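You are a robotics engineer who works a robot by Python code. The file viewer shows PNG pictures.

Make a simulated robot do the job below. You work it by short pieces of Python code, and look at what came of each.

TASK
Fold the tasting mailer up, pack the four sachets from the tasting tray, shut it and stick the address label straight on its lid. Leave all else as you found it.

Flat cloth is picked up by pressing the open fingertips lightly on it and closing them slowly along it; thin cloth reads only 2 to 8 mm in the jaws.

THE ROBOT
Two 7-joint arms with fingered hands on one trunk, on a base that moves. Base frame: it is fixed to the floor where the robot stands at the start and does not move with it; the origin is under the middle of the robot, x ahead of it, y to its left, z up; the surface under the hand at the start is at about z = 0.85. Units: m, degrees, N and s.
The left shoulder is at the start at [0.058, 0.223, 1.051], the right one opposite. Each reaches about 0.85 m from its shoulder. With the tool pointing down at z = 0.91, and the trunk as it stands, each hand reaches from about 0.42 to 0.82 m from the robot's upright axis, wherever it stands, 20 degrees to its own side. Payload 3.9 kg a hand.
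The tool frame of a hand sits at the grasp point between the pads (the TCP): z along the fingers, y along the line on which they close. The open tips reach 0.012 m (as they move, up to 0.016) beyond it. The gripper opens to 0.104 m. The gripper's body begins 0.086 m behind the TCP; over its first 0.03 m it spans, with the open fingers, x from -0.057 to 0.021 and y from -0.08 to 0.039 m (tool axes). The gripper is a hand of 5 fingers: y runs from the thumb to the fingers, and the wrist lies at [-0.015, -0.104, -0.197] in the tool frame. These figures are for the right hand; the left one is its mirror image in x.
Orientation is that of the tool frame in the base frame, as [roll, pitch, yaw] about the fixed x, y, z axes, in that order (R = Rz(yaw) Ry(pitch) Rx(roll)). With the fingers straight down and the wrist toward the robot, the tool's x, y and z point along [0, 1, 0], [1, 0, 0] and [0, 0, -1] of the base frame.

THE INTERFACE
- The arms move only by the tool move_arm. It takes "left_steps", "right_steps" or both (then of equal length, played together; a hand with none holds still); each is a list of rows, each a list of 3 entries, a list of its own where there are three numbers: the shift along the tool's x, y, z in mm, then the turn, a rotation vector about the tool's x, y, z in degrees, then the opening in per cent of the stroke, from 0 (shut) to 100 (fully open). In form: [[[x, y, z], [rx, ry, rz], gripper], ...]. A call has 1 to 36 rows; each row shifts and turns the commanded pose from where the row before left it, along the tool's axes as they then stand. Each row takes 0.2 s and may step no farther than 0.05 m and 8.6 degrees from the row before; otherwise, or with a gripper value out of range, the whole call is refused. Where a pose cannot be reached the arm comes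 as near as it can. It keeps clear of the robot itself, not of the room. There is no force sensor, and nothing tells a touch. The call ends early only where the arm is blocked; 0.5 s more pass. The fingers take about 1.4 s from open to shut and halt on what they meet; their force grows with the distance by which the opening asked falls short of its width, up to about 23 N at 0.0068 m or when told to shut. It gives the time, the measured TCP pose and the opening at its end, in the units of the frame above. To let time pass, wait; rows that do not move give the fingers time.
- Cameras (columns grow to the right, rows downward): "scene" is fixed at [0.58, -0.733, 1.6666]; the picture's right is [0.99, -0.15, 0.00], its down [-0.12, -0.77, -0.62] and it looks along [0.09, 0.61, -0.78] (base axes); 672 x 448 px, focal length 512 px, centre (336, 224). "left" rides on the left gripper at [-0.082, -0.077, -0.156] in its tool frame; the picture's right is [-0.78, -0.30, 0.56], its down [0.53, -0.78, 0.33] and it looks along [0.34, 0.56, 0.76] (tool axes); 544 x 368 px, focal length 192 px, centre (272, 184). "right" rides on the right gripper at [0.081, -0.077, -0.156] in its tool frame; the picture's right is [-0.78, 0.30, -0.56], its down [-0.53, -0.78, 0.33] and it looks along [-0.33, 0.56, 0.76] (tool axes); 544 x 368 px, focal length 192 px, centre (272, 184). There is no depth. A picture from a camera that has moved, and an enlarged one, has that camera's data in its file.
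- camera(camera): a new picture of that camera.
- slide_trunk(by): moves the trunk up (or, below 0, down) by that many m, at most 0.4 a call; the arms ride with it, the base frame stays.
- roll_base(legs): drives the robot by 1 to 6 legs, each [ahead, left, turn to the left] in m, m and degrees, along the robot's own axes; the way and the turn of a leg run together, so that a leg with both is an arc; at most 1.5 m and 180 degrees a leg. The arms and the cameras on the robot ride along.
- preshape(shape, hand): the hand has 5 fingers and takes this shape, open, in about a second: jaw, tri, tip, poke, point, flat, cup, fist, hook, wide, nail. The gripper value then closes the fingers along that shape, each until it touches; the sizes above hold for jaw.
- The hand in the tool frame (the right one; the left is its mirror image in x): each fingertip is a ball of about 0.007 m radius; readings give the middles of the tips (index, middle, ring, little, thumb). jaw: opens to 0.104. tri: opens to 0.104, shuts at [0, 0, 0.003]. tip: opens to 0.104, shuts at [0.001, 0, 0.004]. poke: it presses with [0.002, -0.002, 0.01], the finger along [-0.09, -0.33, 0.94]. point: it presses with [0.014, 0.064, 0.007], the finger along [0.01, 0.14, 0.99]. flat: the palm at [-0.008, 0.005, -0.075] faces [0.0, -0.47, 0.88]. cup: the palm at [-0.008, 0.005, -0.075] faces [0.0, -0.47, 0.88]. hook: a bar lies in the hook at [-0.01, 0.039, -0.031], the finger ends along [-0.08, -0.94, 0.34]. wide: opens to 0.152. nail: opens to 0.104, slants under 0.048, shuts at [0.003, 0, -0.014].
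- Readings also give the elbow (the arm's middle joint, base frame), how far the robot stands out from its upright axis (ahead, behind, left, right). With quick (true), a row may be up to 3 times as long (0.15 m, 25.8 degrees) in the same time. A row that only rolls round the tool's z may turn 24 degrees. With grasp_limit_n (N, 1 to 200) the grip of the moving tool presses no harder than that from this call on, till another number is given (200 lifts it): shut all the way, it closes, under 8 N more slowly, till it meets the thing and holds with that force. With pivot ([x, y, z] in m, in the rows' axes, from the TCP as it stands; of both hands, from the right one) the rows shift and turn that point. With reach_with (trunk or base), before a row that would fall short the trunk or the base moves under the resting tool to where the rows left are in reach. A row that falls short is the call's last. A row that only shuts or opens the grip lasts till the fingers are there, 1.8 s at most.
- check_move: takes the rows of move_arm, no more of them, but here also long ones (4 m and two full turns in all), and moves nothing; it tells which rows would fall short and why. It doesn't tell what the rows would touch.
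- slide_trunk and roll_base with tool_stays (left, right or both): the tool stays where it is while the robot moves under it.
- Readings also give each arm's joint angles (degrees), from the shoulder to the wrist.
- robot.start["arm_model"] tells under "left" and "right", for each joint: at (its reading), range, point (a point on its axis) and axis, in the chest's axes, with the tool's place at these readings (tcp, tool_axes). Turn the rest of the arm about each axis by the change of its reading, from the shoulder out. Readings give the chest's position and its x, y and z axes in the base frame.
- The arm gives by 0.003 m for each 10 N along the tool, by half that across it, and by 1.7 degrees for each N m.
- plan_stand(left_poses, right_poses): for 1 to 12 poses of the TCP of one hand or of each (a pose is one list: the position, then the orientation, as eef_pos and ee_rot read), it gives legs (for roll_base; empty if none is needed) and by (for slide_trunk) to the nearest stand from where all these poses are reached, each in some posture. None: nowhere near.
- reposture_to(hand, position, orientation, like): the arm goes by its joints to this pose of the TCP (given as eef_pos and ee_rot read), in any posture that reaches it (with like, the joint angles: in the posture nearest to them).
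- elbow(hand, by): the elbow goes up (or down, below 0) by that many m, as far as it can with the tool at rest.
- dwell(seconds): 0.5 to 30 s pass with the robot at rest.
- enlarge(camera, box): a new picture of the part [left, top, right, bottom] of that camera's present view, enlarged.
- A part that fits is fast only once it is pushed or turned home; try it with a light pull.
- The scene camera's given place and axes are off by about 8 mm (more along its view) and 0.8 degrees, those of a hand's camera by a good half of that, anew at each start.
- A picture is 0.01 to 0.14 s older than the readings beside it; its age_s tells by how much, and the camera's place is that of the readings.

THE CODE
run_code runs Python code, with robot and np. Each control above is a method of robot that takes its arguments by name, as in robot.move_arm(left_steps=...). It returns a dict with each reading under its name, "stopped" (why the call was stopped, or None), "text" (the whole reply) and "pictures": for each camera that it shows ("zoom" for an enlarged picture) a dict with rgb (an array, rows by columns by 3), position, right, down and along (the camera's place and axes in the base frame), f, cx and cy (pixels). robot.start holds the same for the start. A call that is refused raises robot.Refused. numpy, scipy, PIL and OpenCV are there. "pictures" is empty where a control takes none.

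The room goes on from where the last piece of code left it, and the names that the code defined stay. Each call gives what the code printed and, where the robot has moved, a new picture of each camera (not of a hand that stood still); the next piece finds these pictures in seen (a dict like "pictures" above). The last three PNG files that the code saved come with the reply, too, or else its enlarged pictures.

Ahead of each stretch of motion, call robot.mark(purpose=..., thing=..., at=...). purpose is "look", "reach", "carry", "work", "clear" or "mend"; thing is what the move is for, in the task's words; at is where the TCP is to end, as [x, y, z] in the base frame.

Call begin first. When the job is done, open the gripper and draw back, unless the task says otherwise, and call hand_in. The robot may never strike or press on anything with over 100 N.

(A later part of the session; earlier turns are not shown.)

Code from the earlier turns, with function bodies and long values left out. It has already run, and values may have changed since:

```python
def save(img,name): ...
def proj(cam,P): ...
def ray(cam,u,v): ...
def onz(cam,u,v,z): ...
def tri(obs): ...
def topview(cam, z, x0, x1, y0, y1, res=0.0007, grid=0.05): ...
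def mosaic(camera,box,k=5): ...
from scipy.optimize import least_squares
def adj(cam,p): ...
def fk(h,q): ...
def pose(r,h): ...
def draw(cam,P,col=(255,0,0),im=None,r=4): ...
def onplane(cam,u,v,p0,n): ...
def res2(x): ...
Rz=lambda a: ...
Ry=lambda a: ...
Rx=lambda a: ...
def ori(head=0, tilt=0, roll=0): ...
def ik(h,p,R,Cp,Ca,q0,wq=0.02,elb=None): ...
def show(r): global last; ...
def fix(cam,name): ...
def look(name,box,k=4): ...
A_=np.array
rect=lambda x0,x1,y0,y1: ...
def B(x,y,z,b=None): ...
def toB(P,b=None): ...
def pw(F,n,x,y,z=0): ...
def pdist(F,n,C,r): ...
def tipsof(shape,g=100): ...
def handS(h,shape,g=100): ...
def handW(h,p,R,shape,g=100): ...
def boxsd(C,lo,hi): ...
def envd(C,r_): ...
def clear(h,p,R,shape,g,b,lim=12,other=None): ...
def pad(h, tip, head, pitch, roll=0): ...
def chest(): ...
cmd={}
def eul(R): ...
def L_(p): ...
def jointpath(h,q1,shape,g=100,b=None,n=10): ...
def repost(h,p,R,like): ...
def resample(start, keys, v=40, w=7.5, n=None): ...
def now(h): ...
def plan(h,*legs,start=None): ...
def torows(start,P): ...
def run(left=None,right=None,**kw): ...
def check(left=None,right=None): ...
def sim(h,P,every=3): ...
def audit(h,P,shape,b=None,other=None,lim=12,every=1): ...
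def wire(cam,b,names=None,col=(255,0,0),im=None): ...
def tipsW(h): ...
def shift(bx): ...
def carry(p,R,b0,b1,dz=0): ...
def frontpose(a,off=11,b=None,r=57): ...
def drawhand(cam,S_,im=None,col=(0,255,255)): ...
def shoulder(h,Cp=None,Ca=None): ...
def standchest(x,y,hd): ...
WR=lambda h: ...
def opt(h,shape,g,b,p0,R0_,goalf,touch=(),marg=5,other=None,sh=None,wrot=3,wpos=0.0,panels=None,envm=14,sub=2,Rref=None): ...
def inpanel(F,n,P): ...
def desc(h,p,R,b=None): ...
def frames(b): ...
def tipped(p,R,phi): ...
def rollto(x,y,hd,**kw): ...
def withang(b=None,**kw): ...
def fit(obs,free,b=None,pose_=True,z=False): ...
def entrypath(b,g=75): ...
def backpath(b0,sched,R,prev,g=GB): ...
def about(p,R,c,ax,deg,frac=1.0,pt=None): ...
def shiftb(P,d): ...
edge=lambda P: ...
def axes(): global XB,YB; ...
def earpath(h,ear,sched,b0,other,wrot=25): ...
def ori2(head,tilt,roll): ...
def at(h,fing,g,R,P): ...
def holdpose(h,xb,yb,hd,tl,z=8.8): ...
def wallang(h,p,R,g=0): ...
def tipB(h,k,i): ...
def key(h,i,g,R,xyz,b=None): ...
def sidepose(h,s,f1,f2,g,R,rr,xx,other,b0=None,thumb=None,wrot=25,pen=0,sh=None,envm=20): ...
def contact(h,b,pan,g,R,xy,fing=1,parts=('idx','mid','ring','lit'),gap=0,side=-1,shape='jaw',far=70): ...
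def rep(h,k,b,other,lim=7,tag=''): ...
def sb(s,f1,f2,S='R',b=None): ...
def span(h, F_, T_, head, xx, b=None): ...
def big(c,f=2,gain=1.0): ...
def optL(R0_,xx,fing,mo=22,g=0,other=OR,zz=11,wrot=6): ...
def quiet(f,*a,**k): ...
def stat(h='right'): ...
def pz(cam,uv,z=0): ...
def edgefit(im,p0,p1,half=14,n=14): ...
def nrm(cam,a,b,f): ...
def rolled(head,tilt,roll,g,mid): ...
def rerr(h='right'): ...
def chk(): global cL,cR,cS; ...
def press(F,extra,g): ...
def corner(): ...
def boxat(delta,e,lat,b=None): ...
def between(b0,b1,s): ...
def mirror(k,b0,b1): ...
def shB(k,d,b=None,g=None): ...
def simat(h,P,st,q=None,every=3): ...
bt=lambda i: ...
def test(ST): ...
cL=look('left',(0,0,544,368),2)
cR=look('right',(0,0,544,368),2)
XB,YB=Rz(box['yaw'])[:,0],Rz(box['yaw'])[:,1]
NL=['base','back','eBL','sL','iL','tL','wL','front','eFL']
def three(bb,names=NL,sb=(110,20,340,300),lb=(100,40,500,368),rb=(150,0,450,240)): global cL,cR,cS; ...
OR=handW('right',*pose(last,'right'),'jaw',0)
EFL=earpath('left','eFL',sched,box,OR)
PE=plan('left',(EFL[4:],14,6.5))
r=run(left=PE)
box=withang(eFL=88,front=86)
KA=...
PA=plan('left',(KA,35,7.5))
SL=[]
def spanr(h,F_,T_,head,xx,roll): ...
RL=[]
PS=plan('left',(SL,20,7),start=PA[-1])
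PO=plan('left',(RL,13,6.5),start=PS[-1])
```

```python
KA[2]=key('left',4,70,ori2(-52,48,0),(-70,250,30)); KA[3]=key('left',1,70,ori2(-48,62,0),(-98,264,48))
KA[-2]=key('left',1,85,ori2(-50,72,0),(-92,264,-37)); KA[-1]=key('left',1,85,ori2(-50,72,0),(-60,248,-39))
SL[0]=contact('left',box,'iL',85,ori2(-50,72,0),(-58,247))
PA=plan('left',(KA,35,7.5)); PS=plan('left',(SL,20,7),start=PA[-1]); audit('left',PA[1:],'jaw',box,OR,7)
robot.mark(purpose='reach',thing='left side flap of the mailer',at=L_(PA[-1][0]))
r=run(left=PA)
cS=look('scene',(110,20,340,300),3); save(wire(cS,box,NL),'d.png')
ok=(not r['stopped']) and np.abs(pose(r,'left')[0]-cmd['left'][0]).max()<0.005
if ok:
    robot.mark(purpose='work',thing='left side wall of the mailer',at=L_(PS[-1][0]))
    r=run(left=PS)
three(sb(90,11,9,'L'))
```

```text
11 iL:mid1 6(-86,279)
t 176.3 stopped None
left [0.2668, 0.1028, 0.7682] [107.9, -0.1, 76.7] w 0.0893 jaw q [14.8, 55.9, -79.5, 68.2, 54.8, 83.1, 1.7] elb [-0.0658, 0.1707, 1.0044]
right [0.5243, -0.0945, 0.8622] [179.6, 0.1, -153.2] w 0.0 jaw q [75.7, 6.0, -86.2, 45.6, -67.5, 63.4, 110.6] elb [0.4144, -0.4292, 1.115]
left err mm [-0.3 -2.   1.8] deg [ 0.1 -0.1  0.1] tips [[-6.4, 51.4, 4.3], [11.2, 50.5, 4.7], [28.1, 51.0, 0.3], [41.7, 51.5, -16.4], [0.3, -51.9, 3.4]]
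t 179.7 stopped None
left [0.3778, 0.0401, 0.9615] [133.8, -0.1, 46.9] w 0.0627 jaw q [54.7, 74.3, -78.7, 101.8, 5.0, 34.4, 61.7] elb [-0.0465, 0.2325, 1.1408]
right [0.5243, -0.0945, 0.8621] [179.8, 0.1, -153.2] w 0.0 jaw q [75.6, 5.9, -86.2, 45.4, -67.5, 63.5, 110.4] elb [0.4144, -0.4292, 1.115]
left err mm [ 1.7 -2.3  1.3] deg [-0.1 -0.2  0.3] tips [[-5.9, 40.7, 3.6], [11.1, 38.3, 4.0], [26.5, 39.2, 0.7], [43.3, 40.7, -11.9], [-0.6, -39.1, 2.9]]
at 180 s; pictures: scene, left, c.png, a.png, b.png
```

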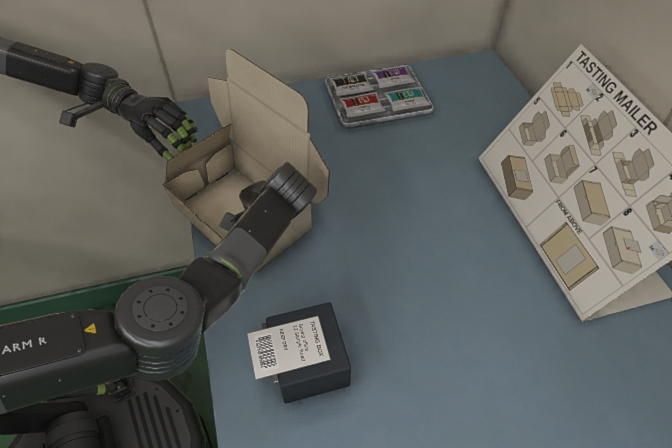

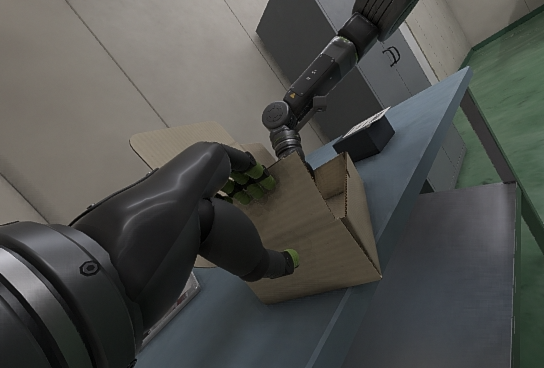

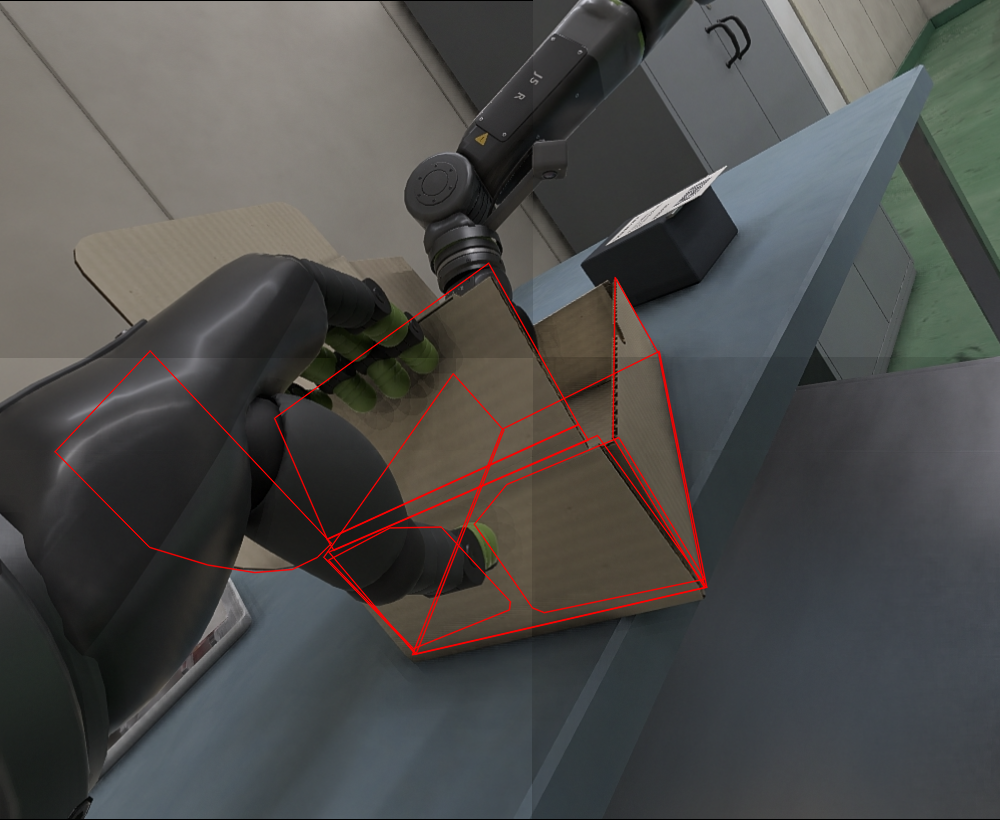

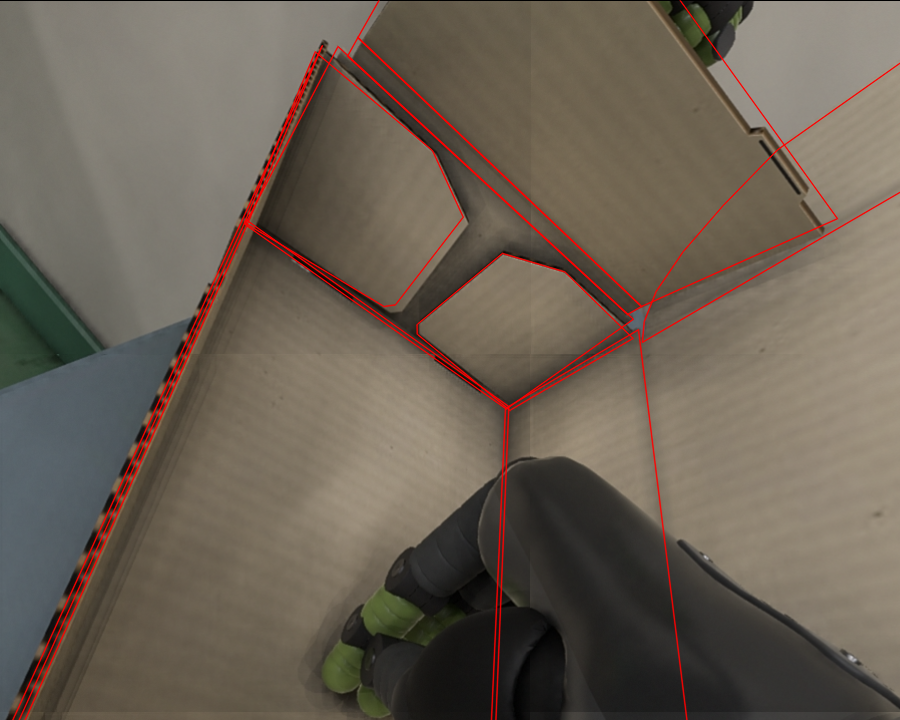

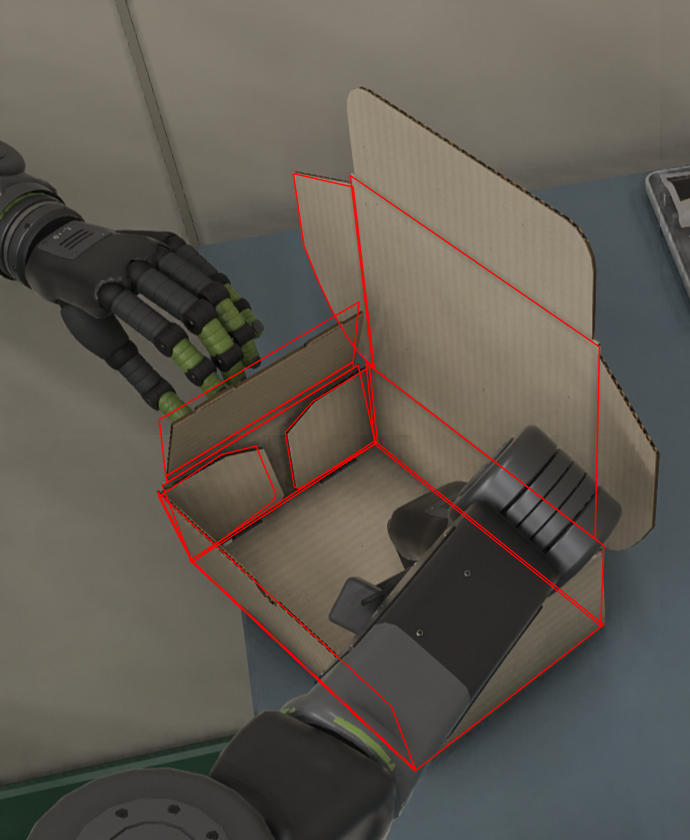

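```python
PO=plan('left',(RL[:6],12,6))
robot.mark(purpose='work',thing='left inner flap of the mailer',at=L_(PO[-1][0]))
r=run(left=PO+[PO[-1]]); e,T=stat('left'); print(rerr('left'))
def chkL():
    global cL,cR,cS
    cR=look('right',(215,40,365,160),6); save(np.clip(cR['rgb'].astype(float)*1.3,0,255).astype(np.uint8),'a.png')
    cL=look('left',(180,110,380,270),5); save(np.clip(cL['rgb'].astype(float)*1.5,0,255).astype(np.uint8),'c.png')
    cS=look('scene',(150,110,270,230),6); save(wire(cS,box,['base','front','back']),'b.png')
chkL()
```

```text
t 182.8 stopped None
left [0.3827, 0.0083, 0.8763] [175.0, 15.7, 39.6] w 0.0396 jaw q [94.0, 50.9, -120.9, 89.4, -35.5, 41.2, 119.9] elb [0.1026, 0.2081, 1.2016]
right [0.5243, -0.0943, 0.862] [179.6, 0.1, -153.2] w 0.0 jaw q [75.6, 5.9, -86.2, 45.5, -67.5, 63.5, 110.6] elb [0.4144, -0.4292, 1.115]
left err mm [ 1.1 -0.8  1.4] deg [ 0.2 -0.2 -0. ] tips [[-6.0, 26.1, 4.0], [11.6, 29.3, 4.1], [26.5, 31.9, -0.2], [41.9, 31.1, -11.5], [-0.9, -24.2, 2.9]]
t 182.8 err [ 0.4 -1.3  1.4] other [1.3 1.2 9.6] w 0.0396 tips y [ 82.8  80.4  79.   81.8 133.1] z [23.8 19.2 19.5 26.1 19.2] tool y [ 26.1  29.3  31.9  31.1 -24.2]
[ 0.  -0.3 -0. ]
at 184 s; pictures: scene, left, a.png, c.png, b.png
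```

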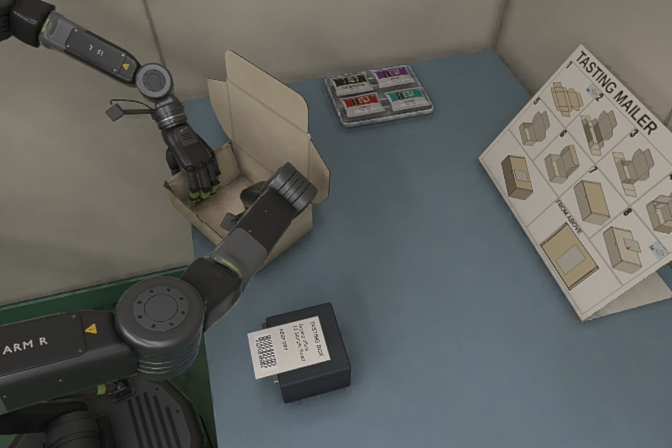

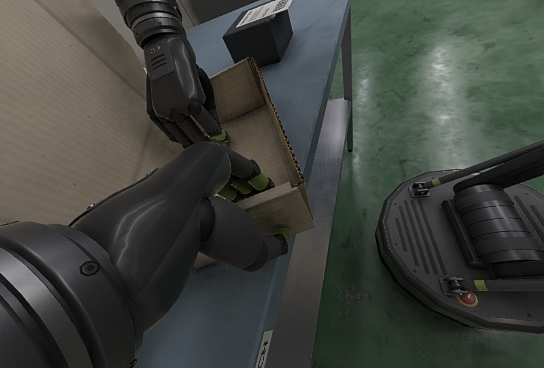

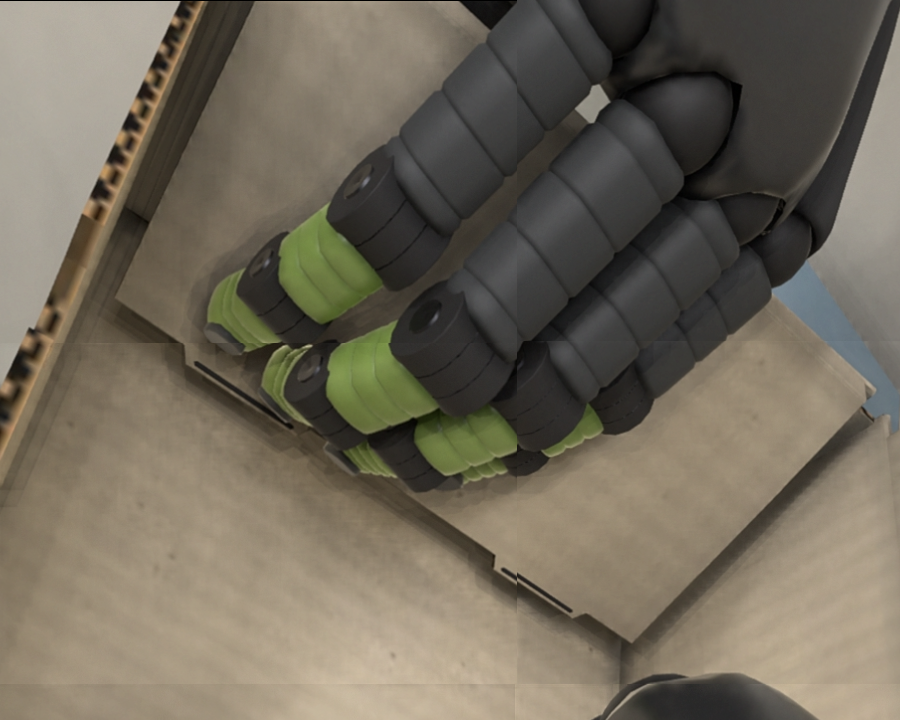

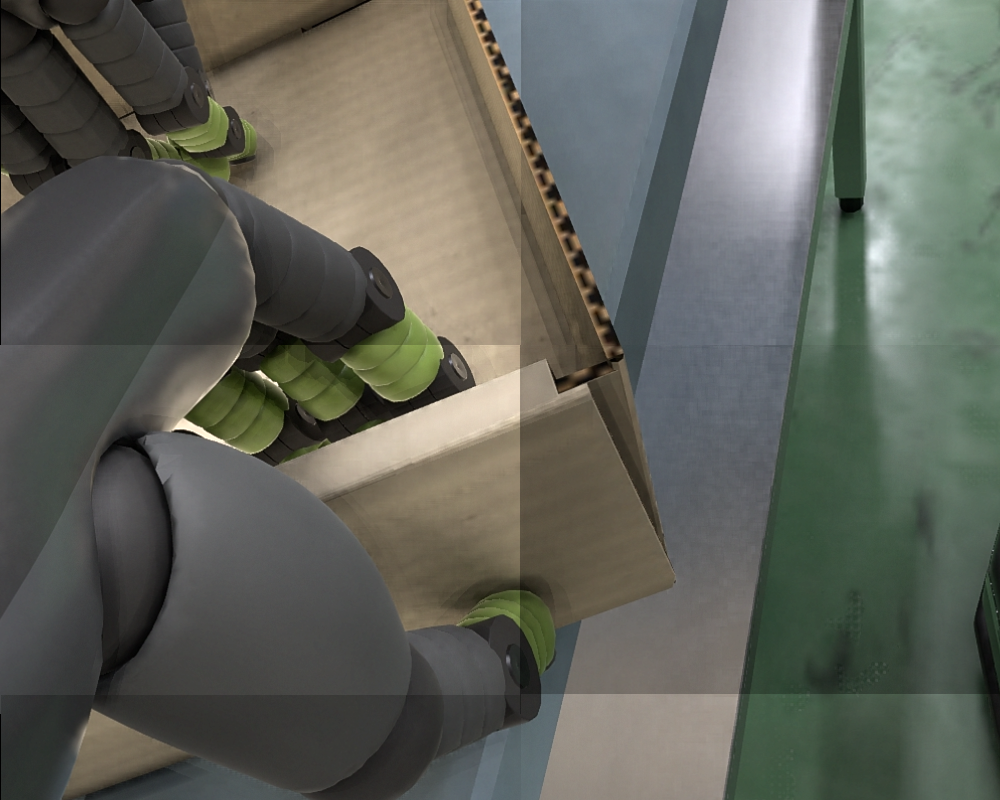

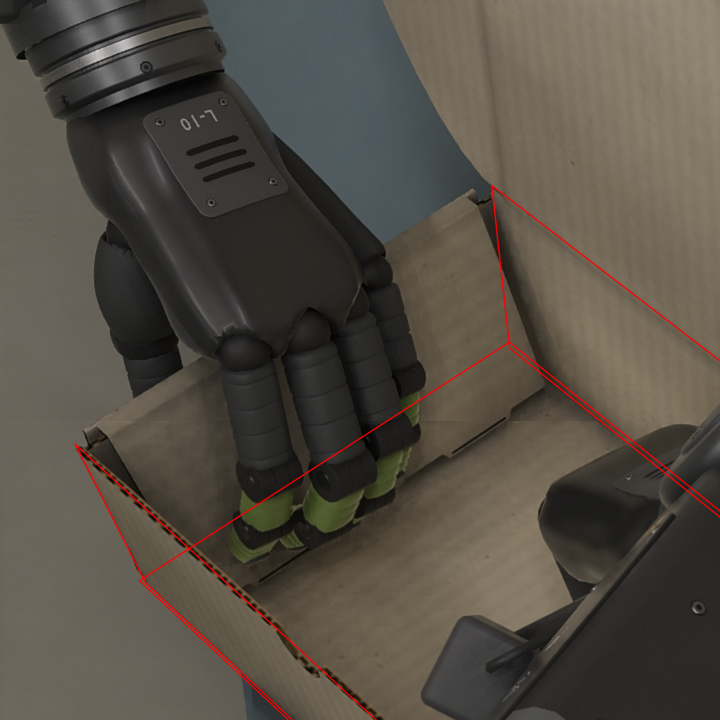

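```python
ks=[]
for F_,T_ in [((97,16),(131.5,17.5)),((104,14.5),(131,15.5)),((110,13.5),(130.5,14.5))]:
    k,x=spanr('left',F_,T_,-87,-36,-16); print(x.round(1)); ks.append(k)
kf=(ks[-1][0]-YB*0.002,ks[-1][1],0)
PO=plan('left',(ks,3,3))+[kf]*4
robot.mark(purpose='work',thing='left inner flap of the mailer',at=L_(kf[0]))
quiet(run,left=PO); e,T=stat('left'); print(rerr('left'))
chkL()
```

```text
[25.7  7.1]
[19.  10.3]
[13.2 13.6]
t 185.7 err [-0.2 -3.2  3.8] other [2.2 0.4 8.4] w 0.0249 tips y [ 99.7  98.4  97.   88.1 126.5] z [22.1 19.5 18.7 28.4 17.5] tool y [ 15.6  17.9  21.   33.6 -11.2]
[ 0.7 -0.5 -0.6]
at 186 s; pictures: scene, left, a.png, c.png, b.png
```

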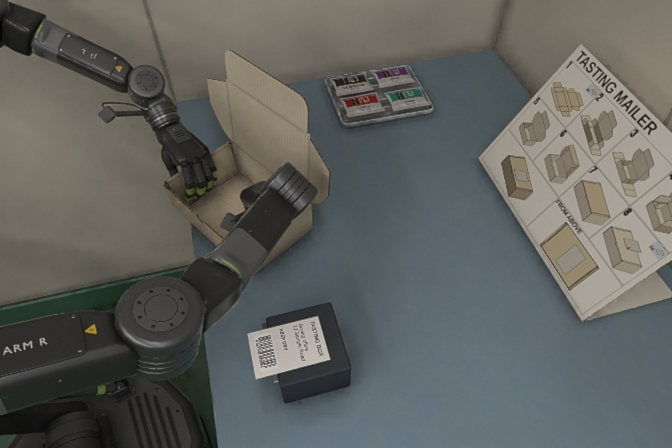

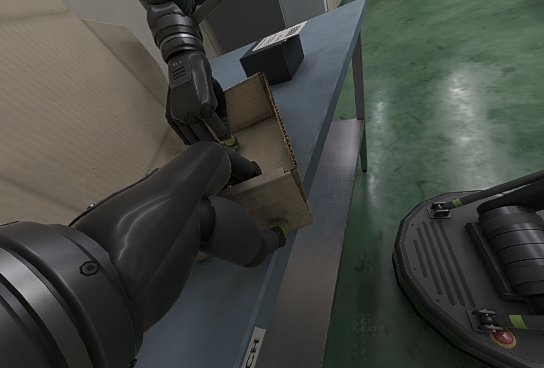

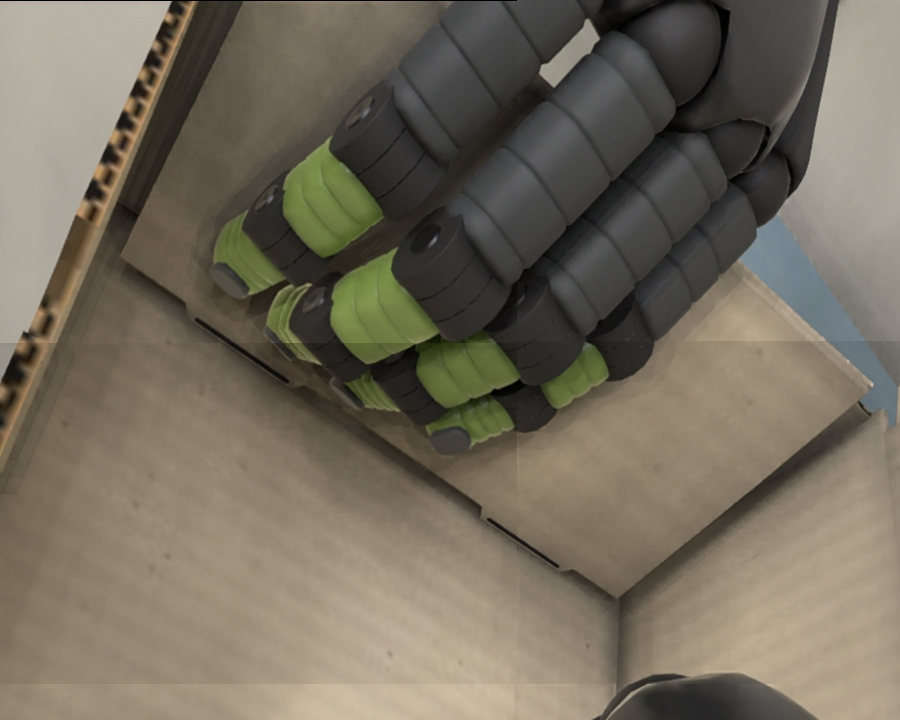

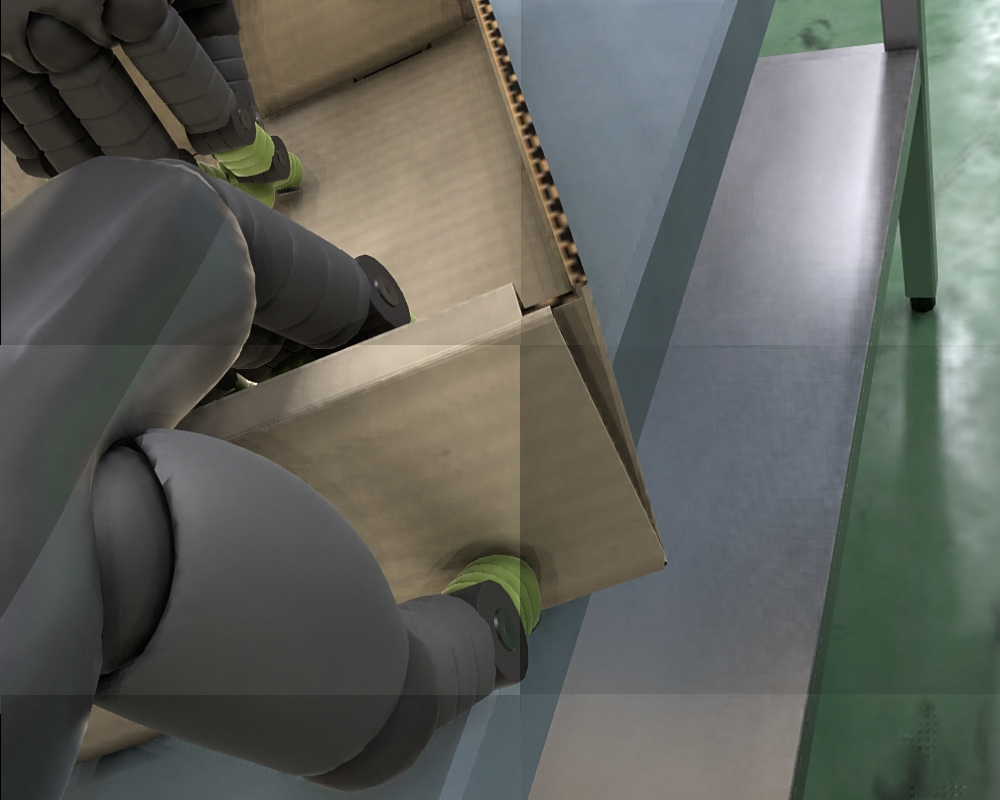

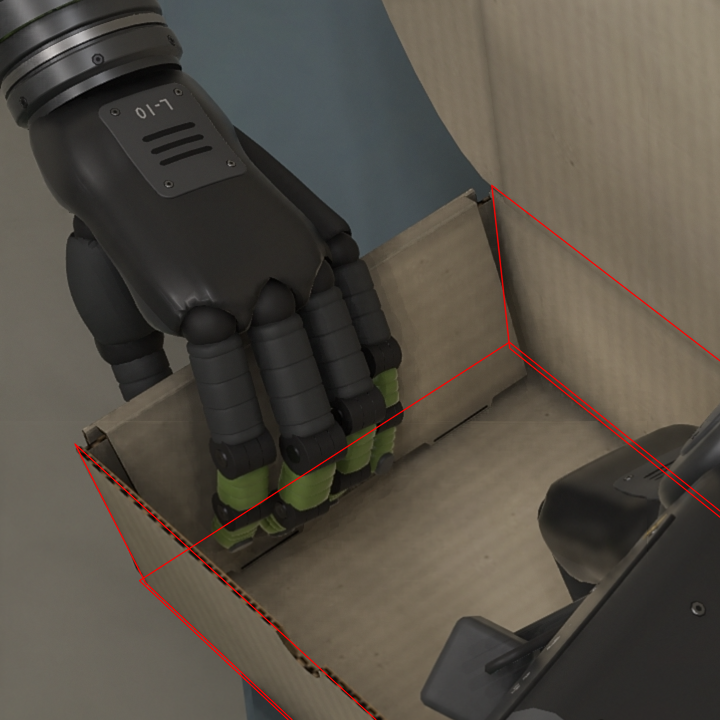

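```python
def rolledL(g,mid,tilt=5,roll=-18): return key('left',1,g,ori2(-86,tilt,roll),mid)
k1=rolledL(34,(-37,88,17)); k2=rolledL(30,(-38,93.5,9.5))
p0,R0c=k2[:2]; tipc=B(-25,100,10)
robot.mark(purpose='work',thing='rolled top of the left side wall',at=L_(k2[0]))
kp=press(28,2.5,23)
quiet(run,left=plan('left',([k1],6,4.5),([k2],5,3),([kp],4.5,2.5))+[kp]); e,T=stat('left'); print(rerr('left'),last['stopped'])
cR=look('right',(215,40,365,160),6); save(np.clip(cR['rgb'].astype(float)*1.3,0,255).astype(np.uint8),'d.png')
pa,Ra=about(p0,R0c,tipc,YB,-2)
k1=(pa+A_([0,0,0.003])+YB*0.001,Ra,21); k2=(k1[0]+YB*0.003,Ra,10); k3=(k1[0]+YB*0.004,Ra,0)
if not last['stopped']:
    robot.mark(purpose='work',thing='left inner flap of the mailer',at=L_(k3[0]))
    quiet(run,left=plan('left',([k1],6,4))+[k2,k3,k3,k3]); e,T=stat('left'); print(rerr('left'),last['stopped'])
cR=look('right',(215,40,365,160),6); save(np.clip(cR['rgb'].astype(float)*1.3,0,255).astype(np.uint8),'a.png')
cS=look('scene',(150,110,270,230),6); save(cS['rgb'],'b.png')
```

```text
t 187.5 err [ 1.3 -3.7  7.9] other [2.  0.1 8.6] w 0.0239 tips y [ 94.5  92.8  92.   94.5 127.7] z [16.7 12.5  9.  14.7 13.3] tool y [ 14.7  17.5  19.6  19.2 -18.2]
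[-0.4 -2.4 -0.5] None
t 189.1 err [ 0.2 -2.7 -0.9] other [2.1 0.6 8.3] w 0.0147 tips y [104.3 102.8 102.3 102.9 125.9] z [16.8 11.5  9.2 17.9 12. ] tool y [ 10.9  13.4  15.2  17.1 -10.4]
[ 0.3 -0.3 -0.2] None
at 189 s; pictures: scene, left, d.png, a.png, b.png
```

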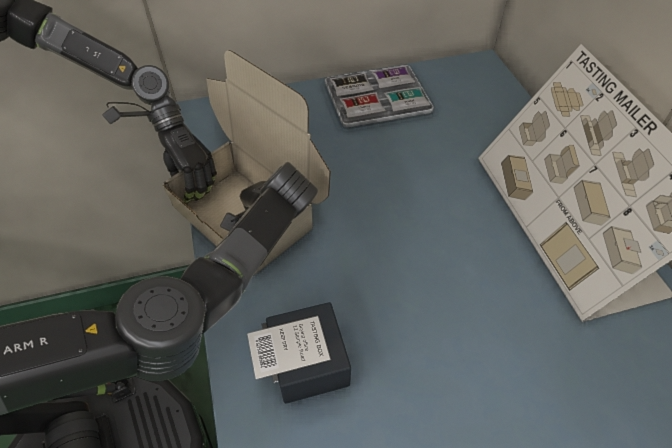

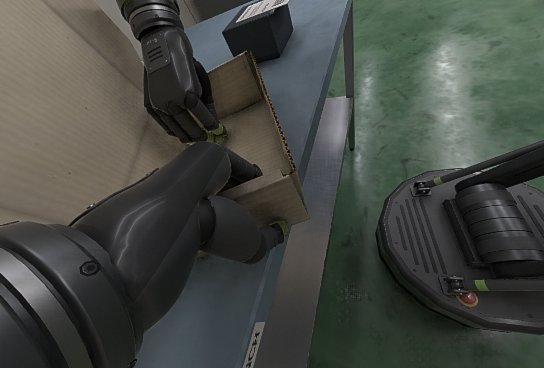

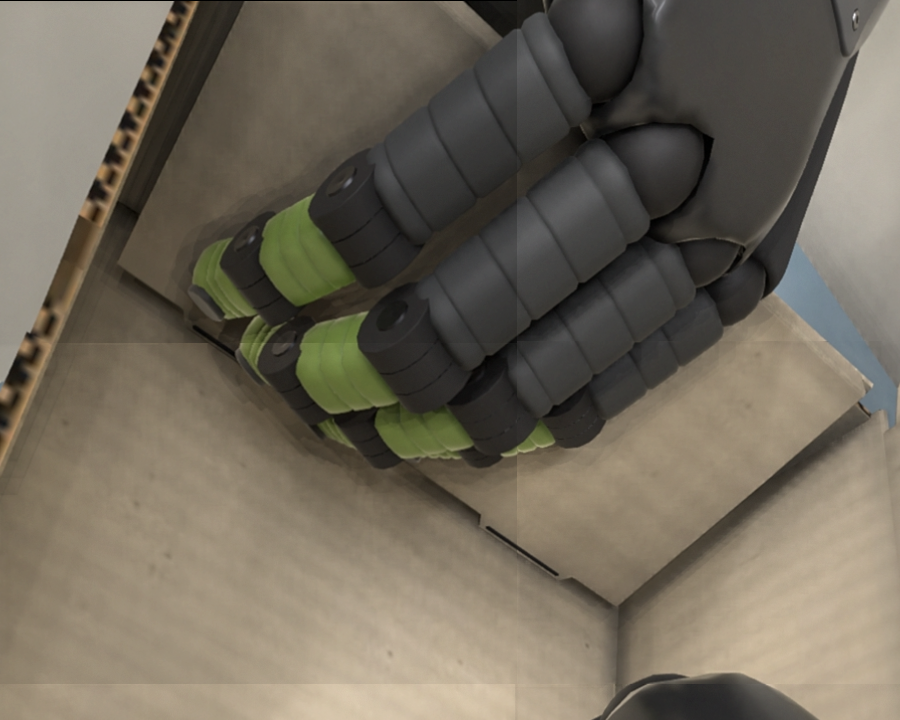

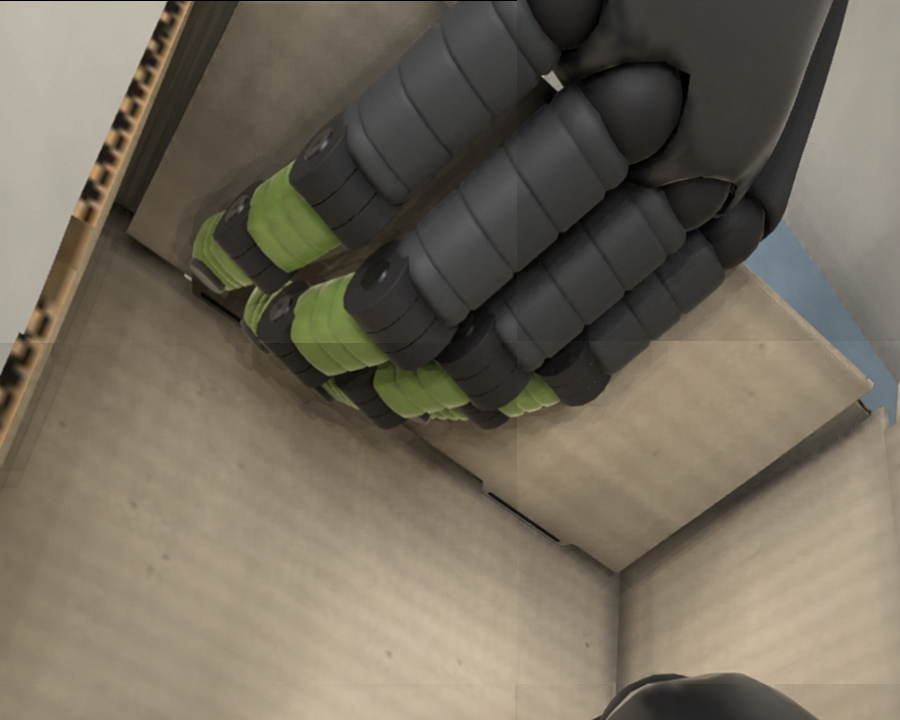

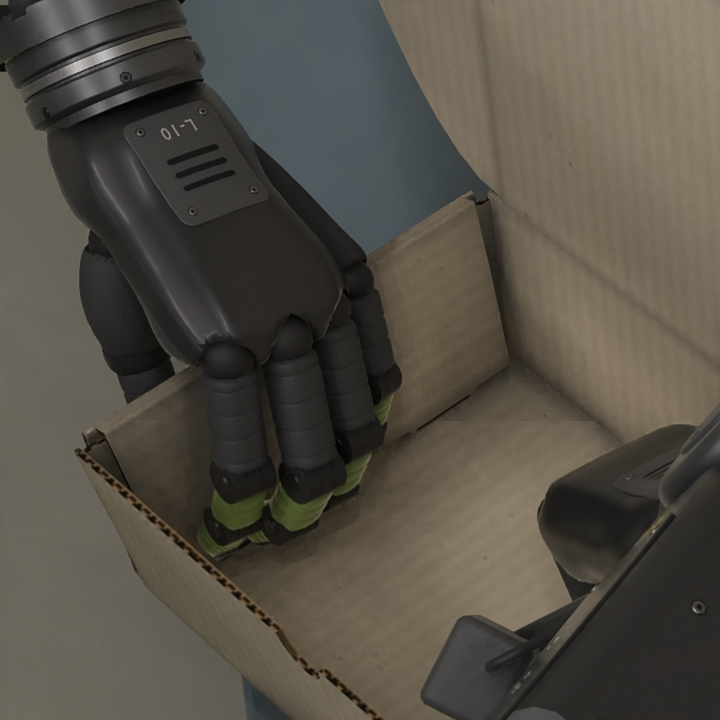

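```python
c=robot.camera(camera='scene')['pictures']['scene']
from PIL import Image
Image.fromarray(c['rgb']).resize((1344,896),Image.LANCZOS).save('s.png')
c=robot.camera(camera='right')['pictures']['right']
Image.fromarray(c['rgb']).resize((1088,736),Image.LANCZOS).save('r.png')
z=robot.enlarge(camera='right',box=[215,40,365,160])['pictures']['zoom']
Image.fromarray(z['rgb']).save('z.png')
```

```text
at 189 s; pictures: s.png, r.png, z.png
```

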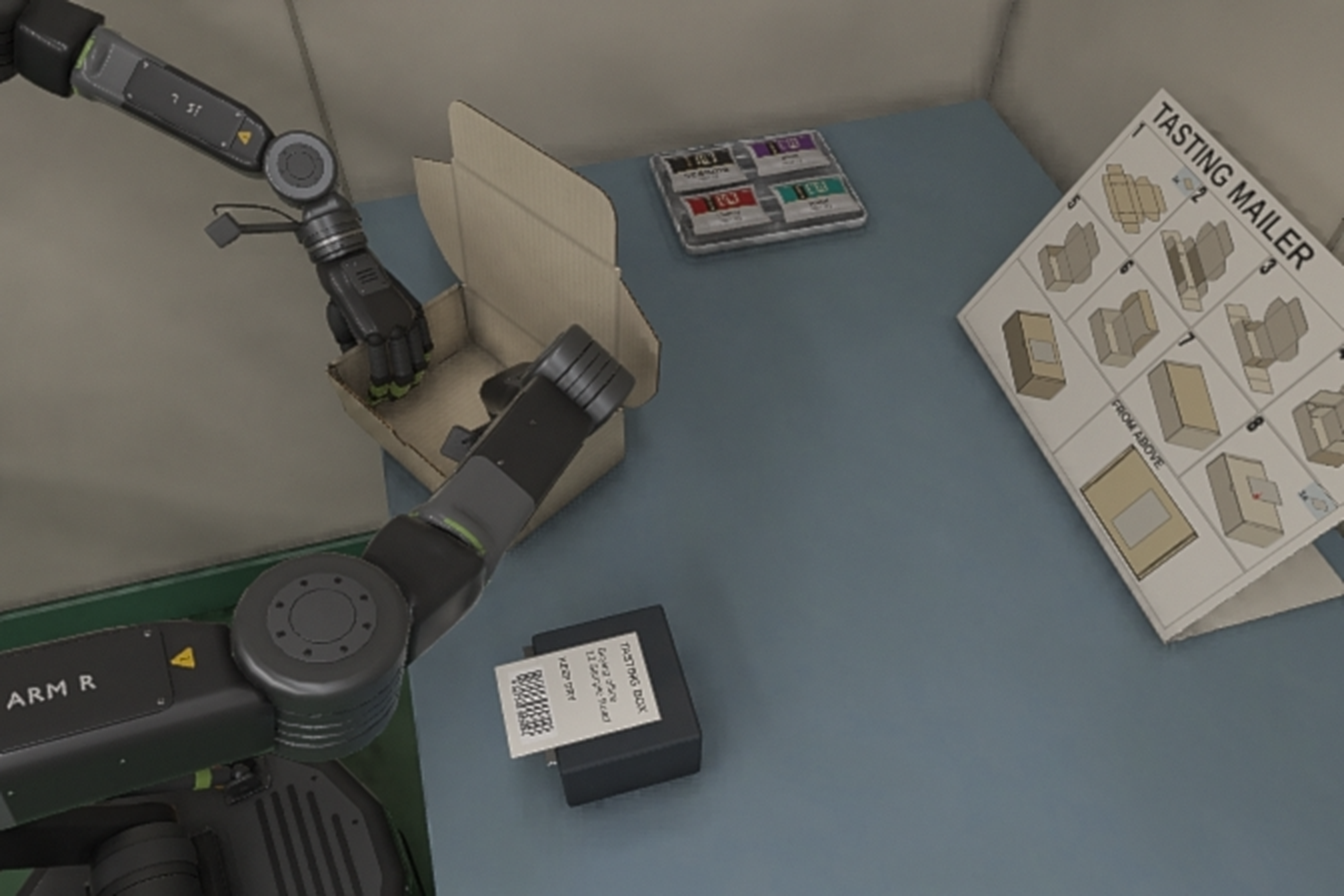

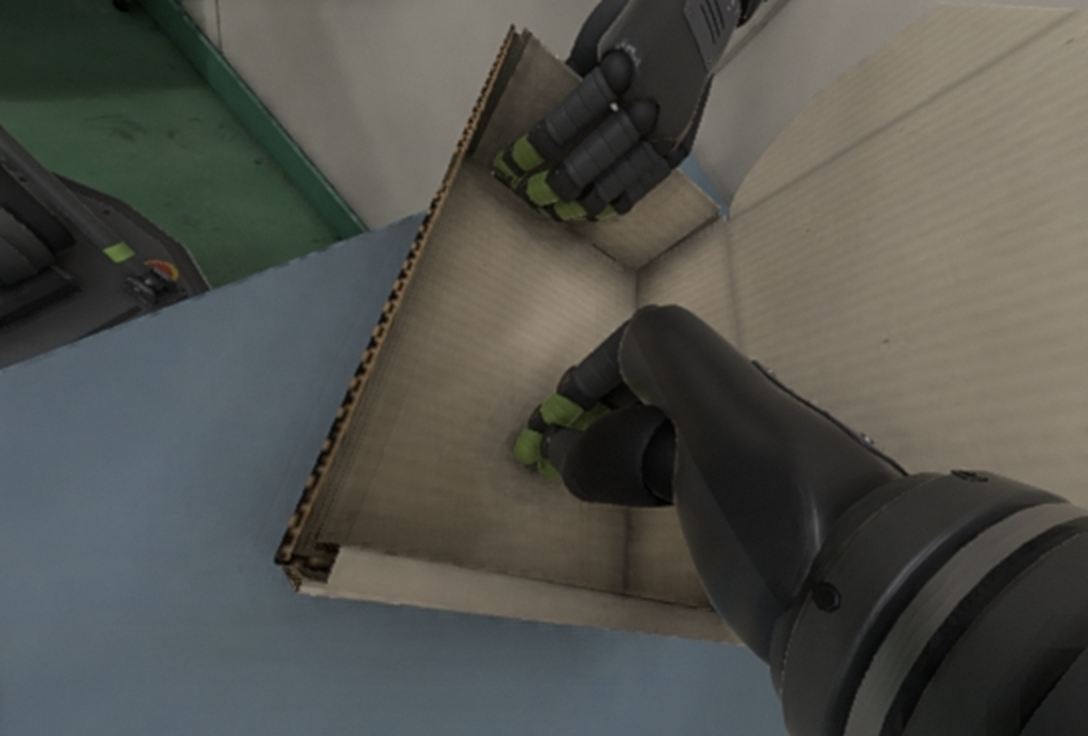

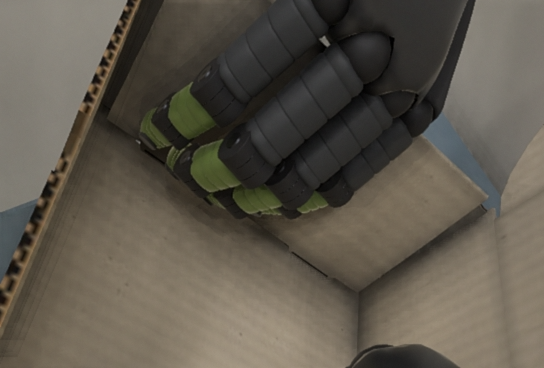

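```python
box=withang(box,sL=90,tL=80,iL=101)
XB=Rz(box['yaw'])@A_([1,0,0.]);YB=Rz(box['yaw'])@A_([0,1.,0])
p0,R0c=cmd['left']; tipc=B(-25,109,12)
p0=p0+YB*0.002
k1=press(28,2.5,0)
print(toB(k1[0]),toB(cmd['left'][0]))
robot.mark(purpose='work',thing='mailer left side tabs',at=L_(k1[0]))
r=quiet(run,left=plan('left',([k1],6,2.5)))
stat('left');print(rerr('left'))
cR=look('right',(215,40,365,160),6); save(big(cR,1,1.4),'a.png')
```

```text
[-48.9614 120.5001  11.1597] [-49.1811 118.5001  16.5092]
t 189.9 err [ 0.3 -4.1  6.6] other [1.9 0.1 8.6] w 0.0135 tips y [105.  104.8 103.5 104.7 126.5] z [19.2 12.7 10.3 17.9 14.2] tool y [ 10.9  11.9  14.6  15.6 -10.4]
[ 0.1 -3.3 -0.5]
at 190 s; pictures: scene, a.png
```

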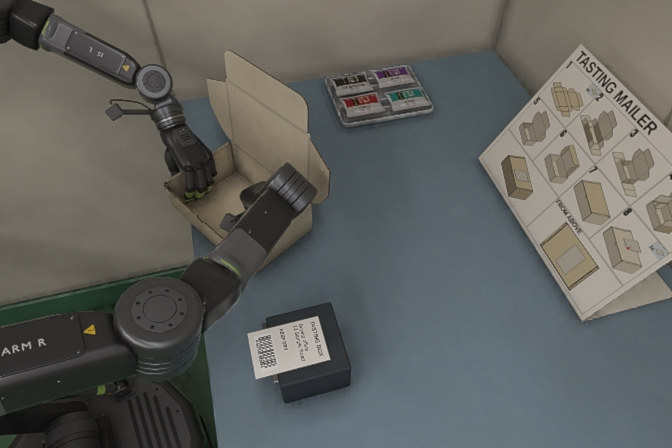

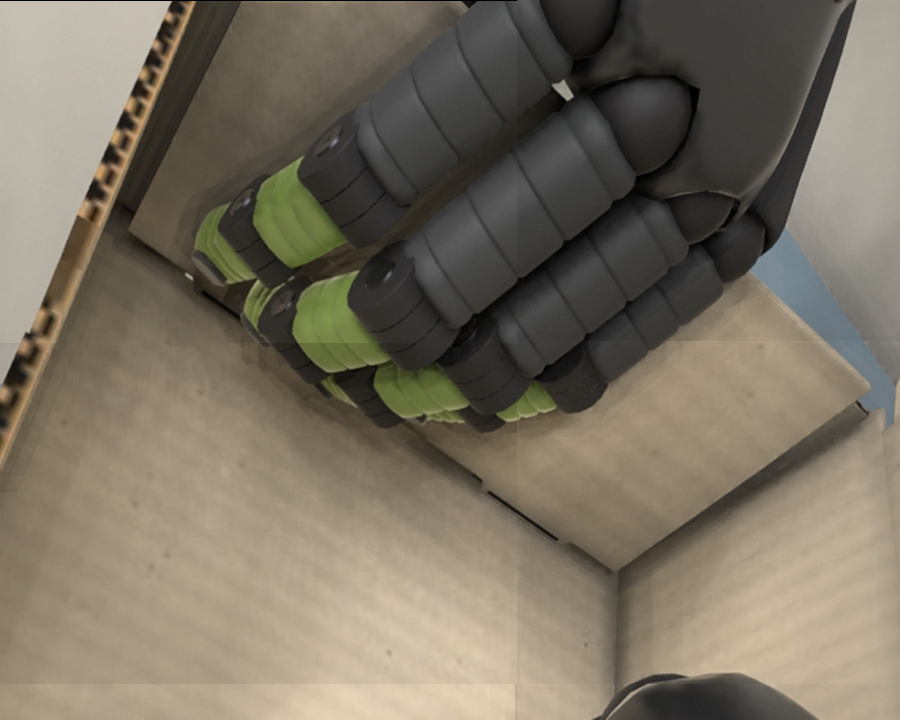

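```python
k1=press(48,4,0)
robot.mark(purpose='work',thing='mailer left side tabs',at=L_(k1[0]))
r=quiet(run,left=plan('left',([k1],6,2.5)))
stat('left');print(rerr('left'))
cR=look('right',(215,40,365,160),6); save(big(cR,1,1.4),'a.png')
```

```text
t 190.7 err [ 0.8 -5.  12.3] other [0.7 0.4 9.3] w 0.0128 tips y [105.4 105.5 103.9 103.2 127.7] z [18.5 12.4 10.4 17.2 15.3] tool y [  9.8  10.2  13.   15.6 -12.5]
[-0.2 -5.2 -1.4]
at 191 s; pictures: scene, a.png
```

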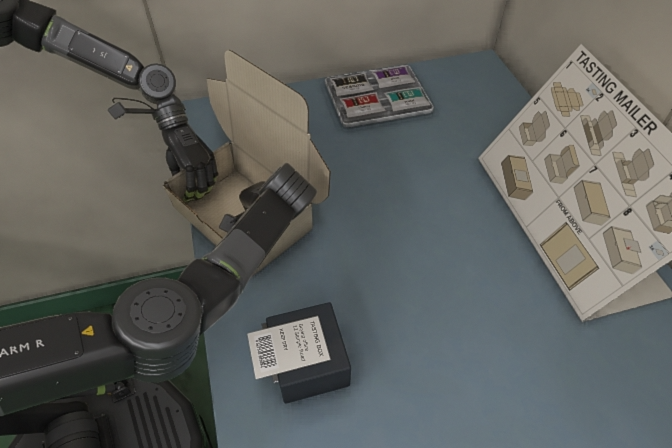

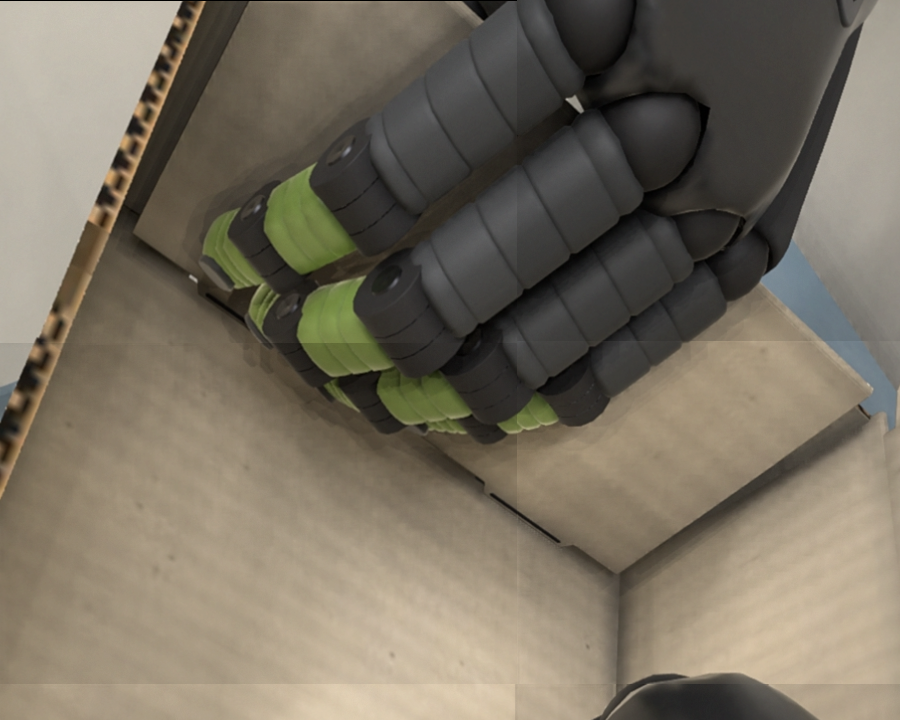

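```python
cl=robot.camera(camera='left')['pictures']['left']; save(big(cl,2,1.3),'l.png')
z=robot.enlarge(camera='right',box=[285,110,325,145])['pictures']['zoom']; save(big(z,2,1.6),'z1.png')
z=robot.enlarge(camera='right',box=[230,68,270,103])['pictures']['zoom']; save(big(z,2,2.0),'z2.png')
```

```text
at 191 s; pictures: l.png, z1.png, z2.png
```

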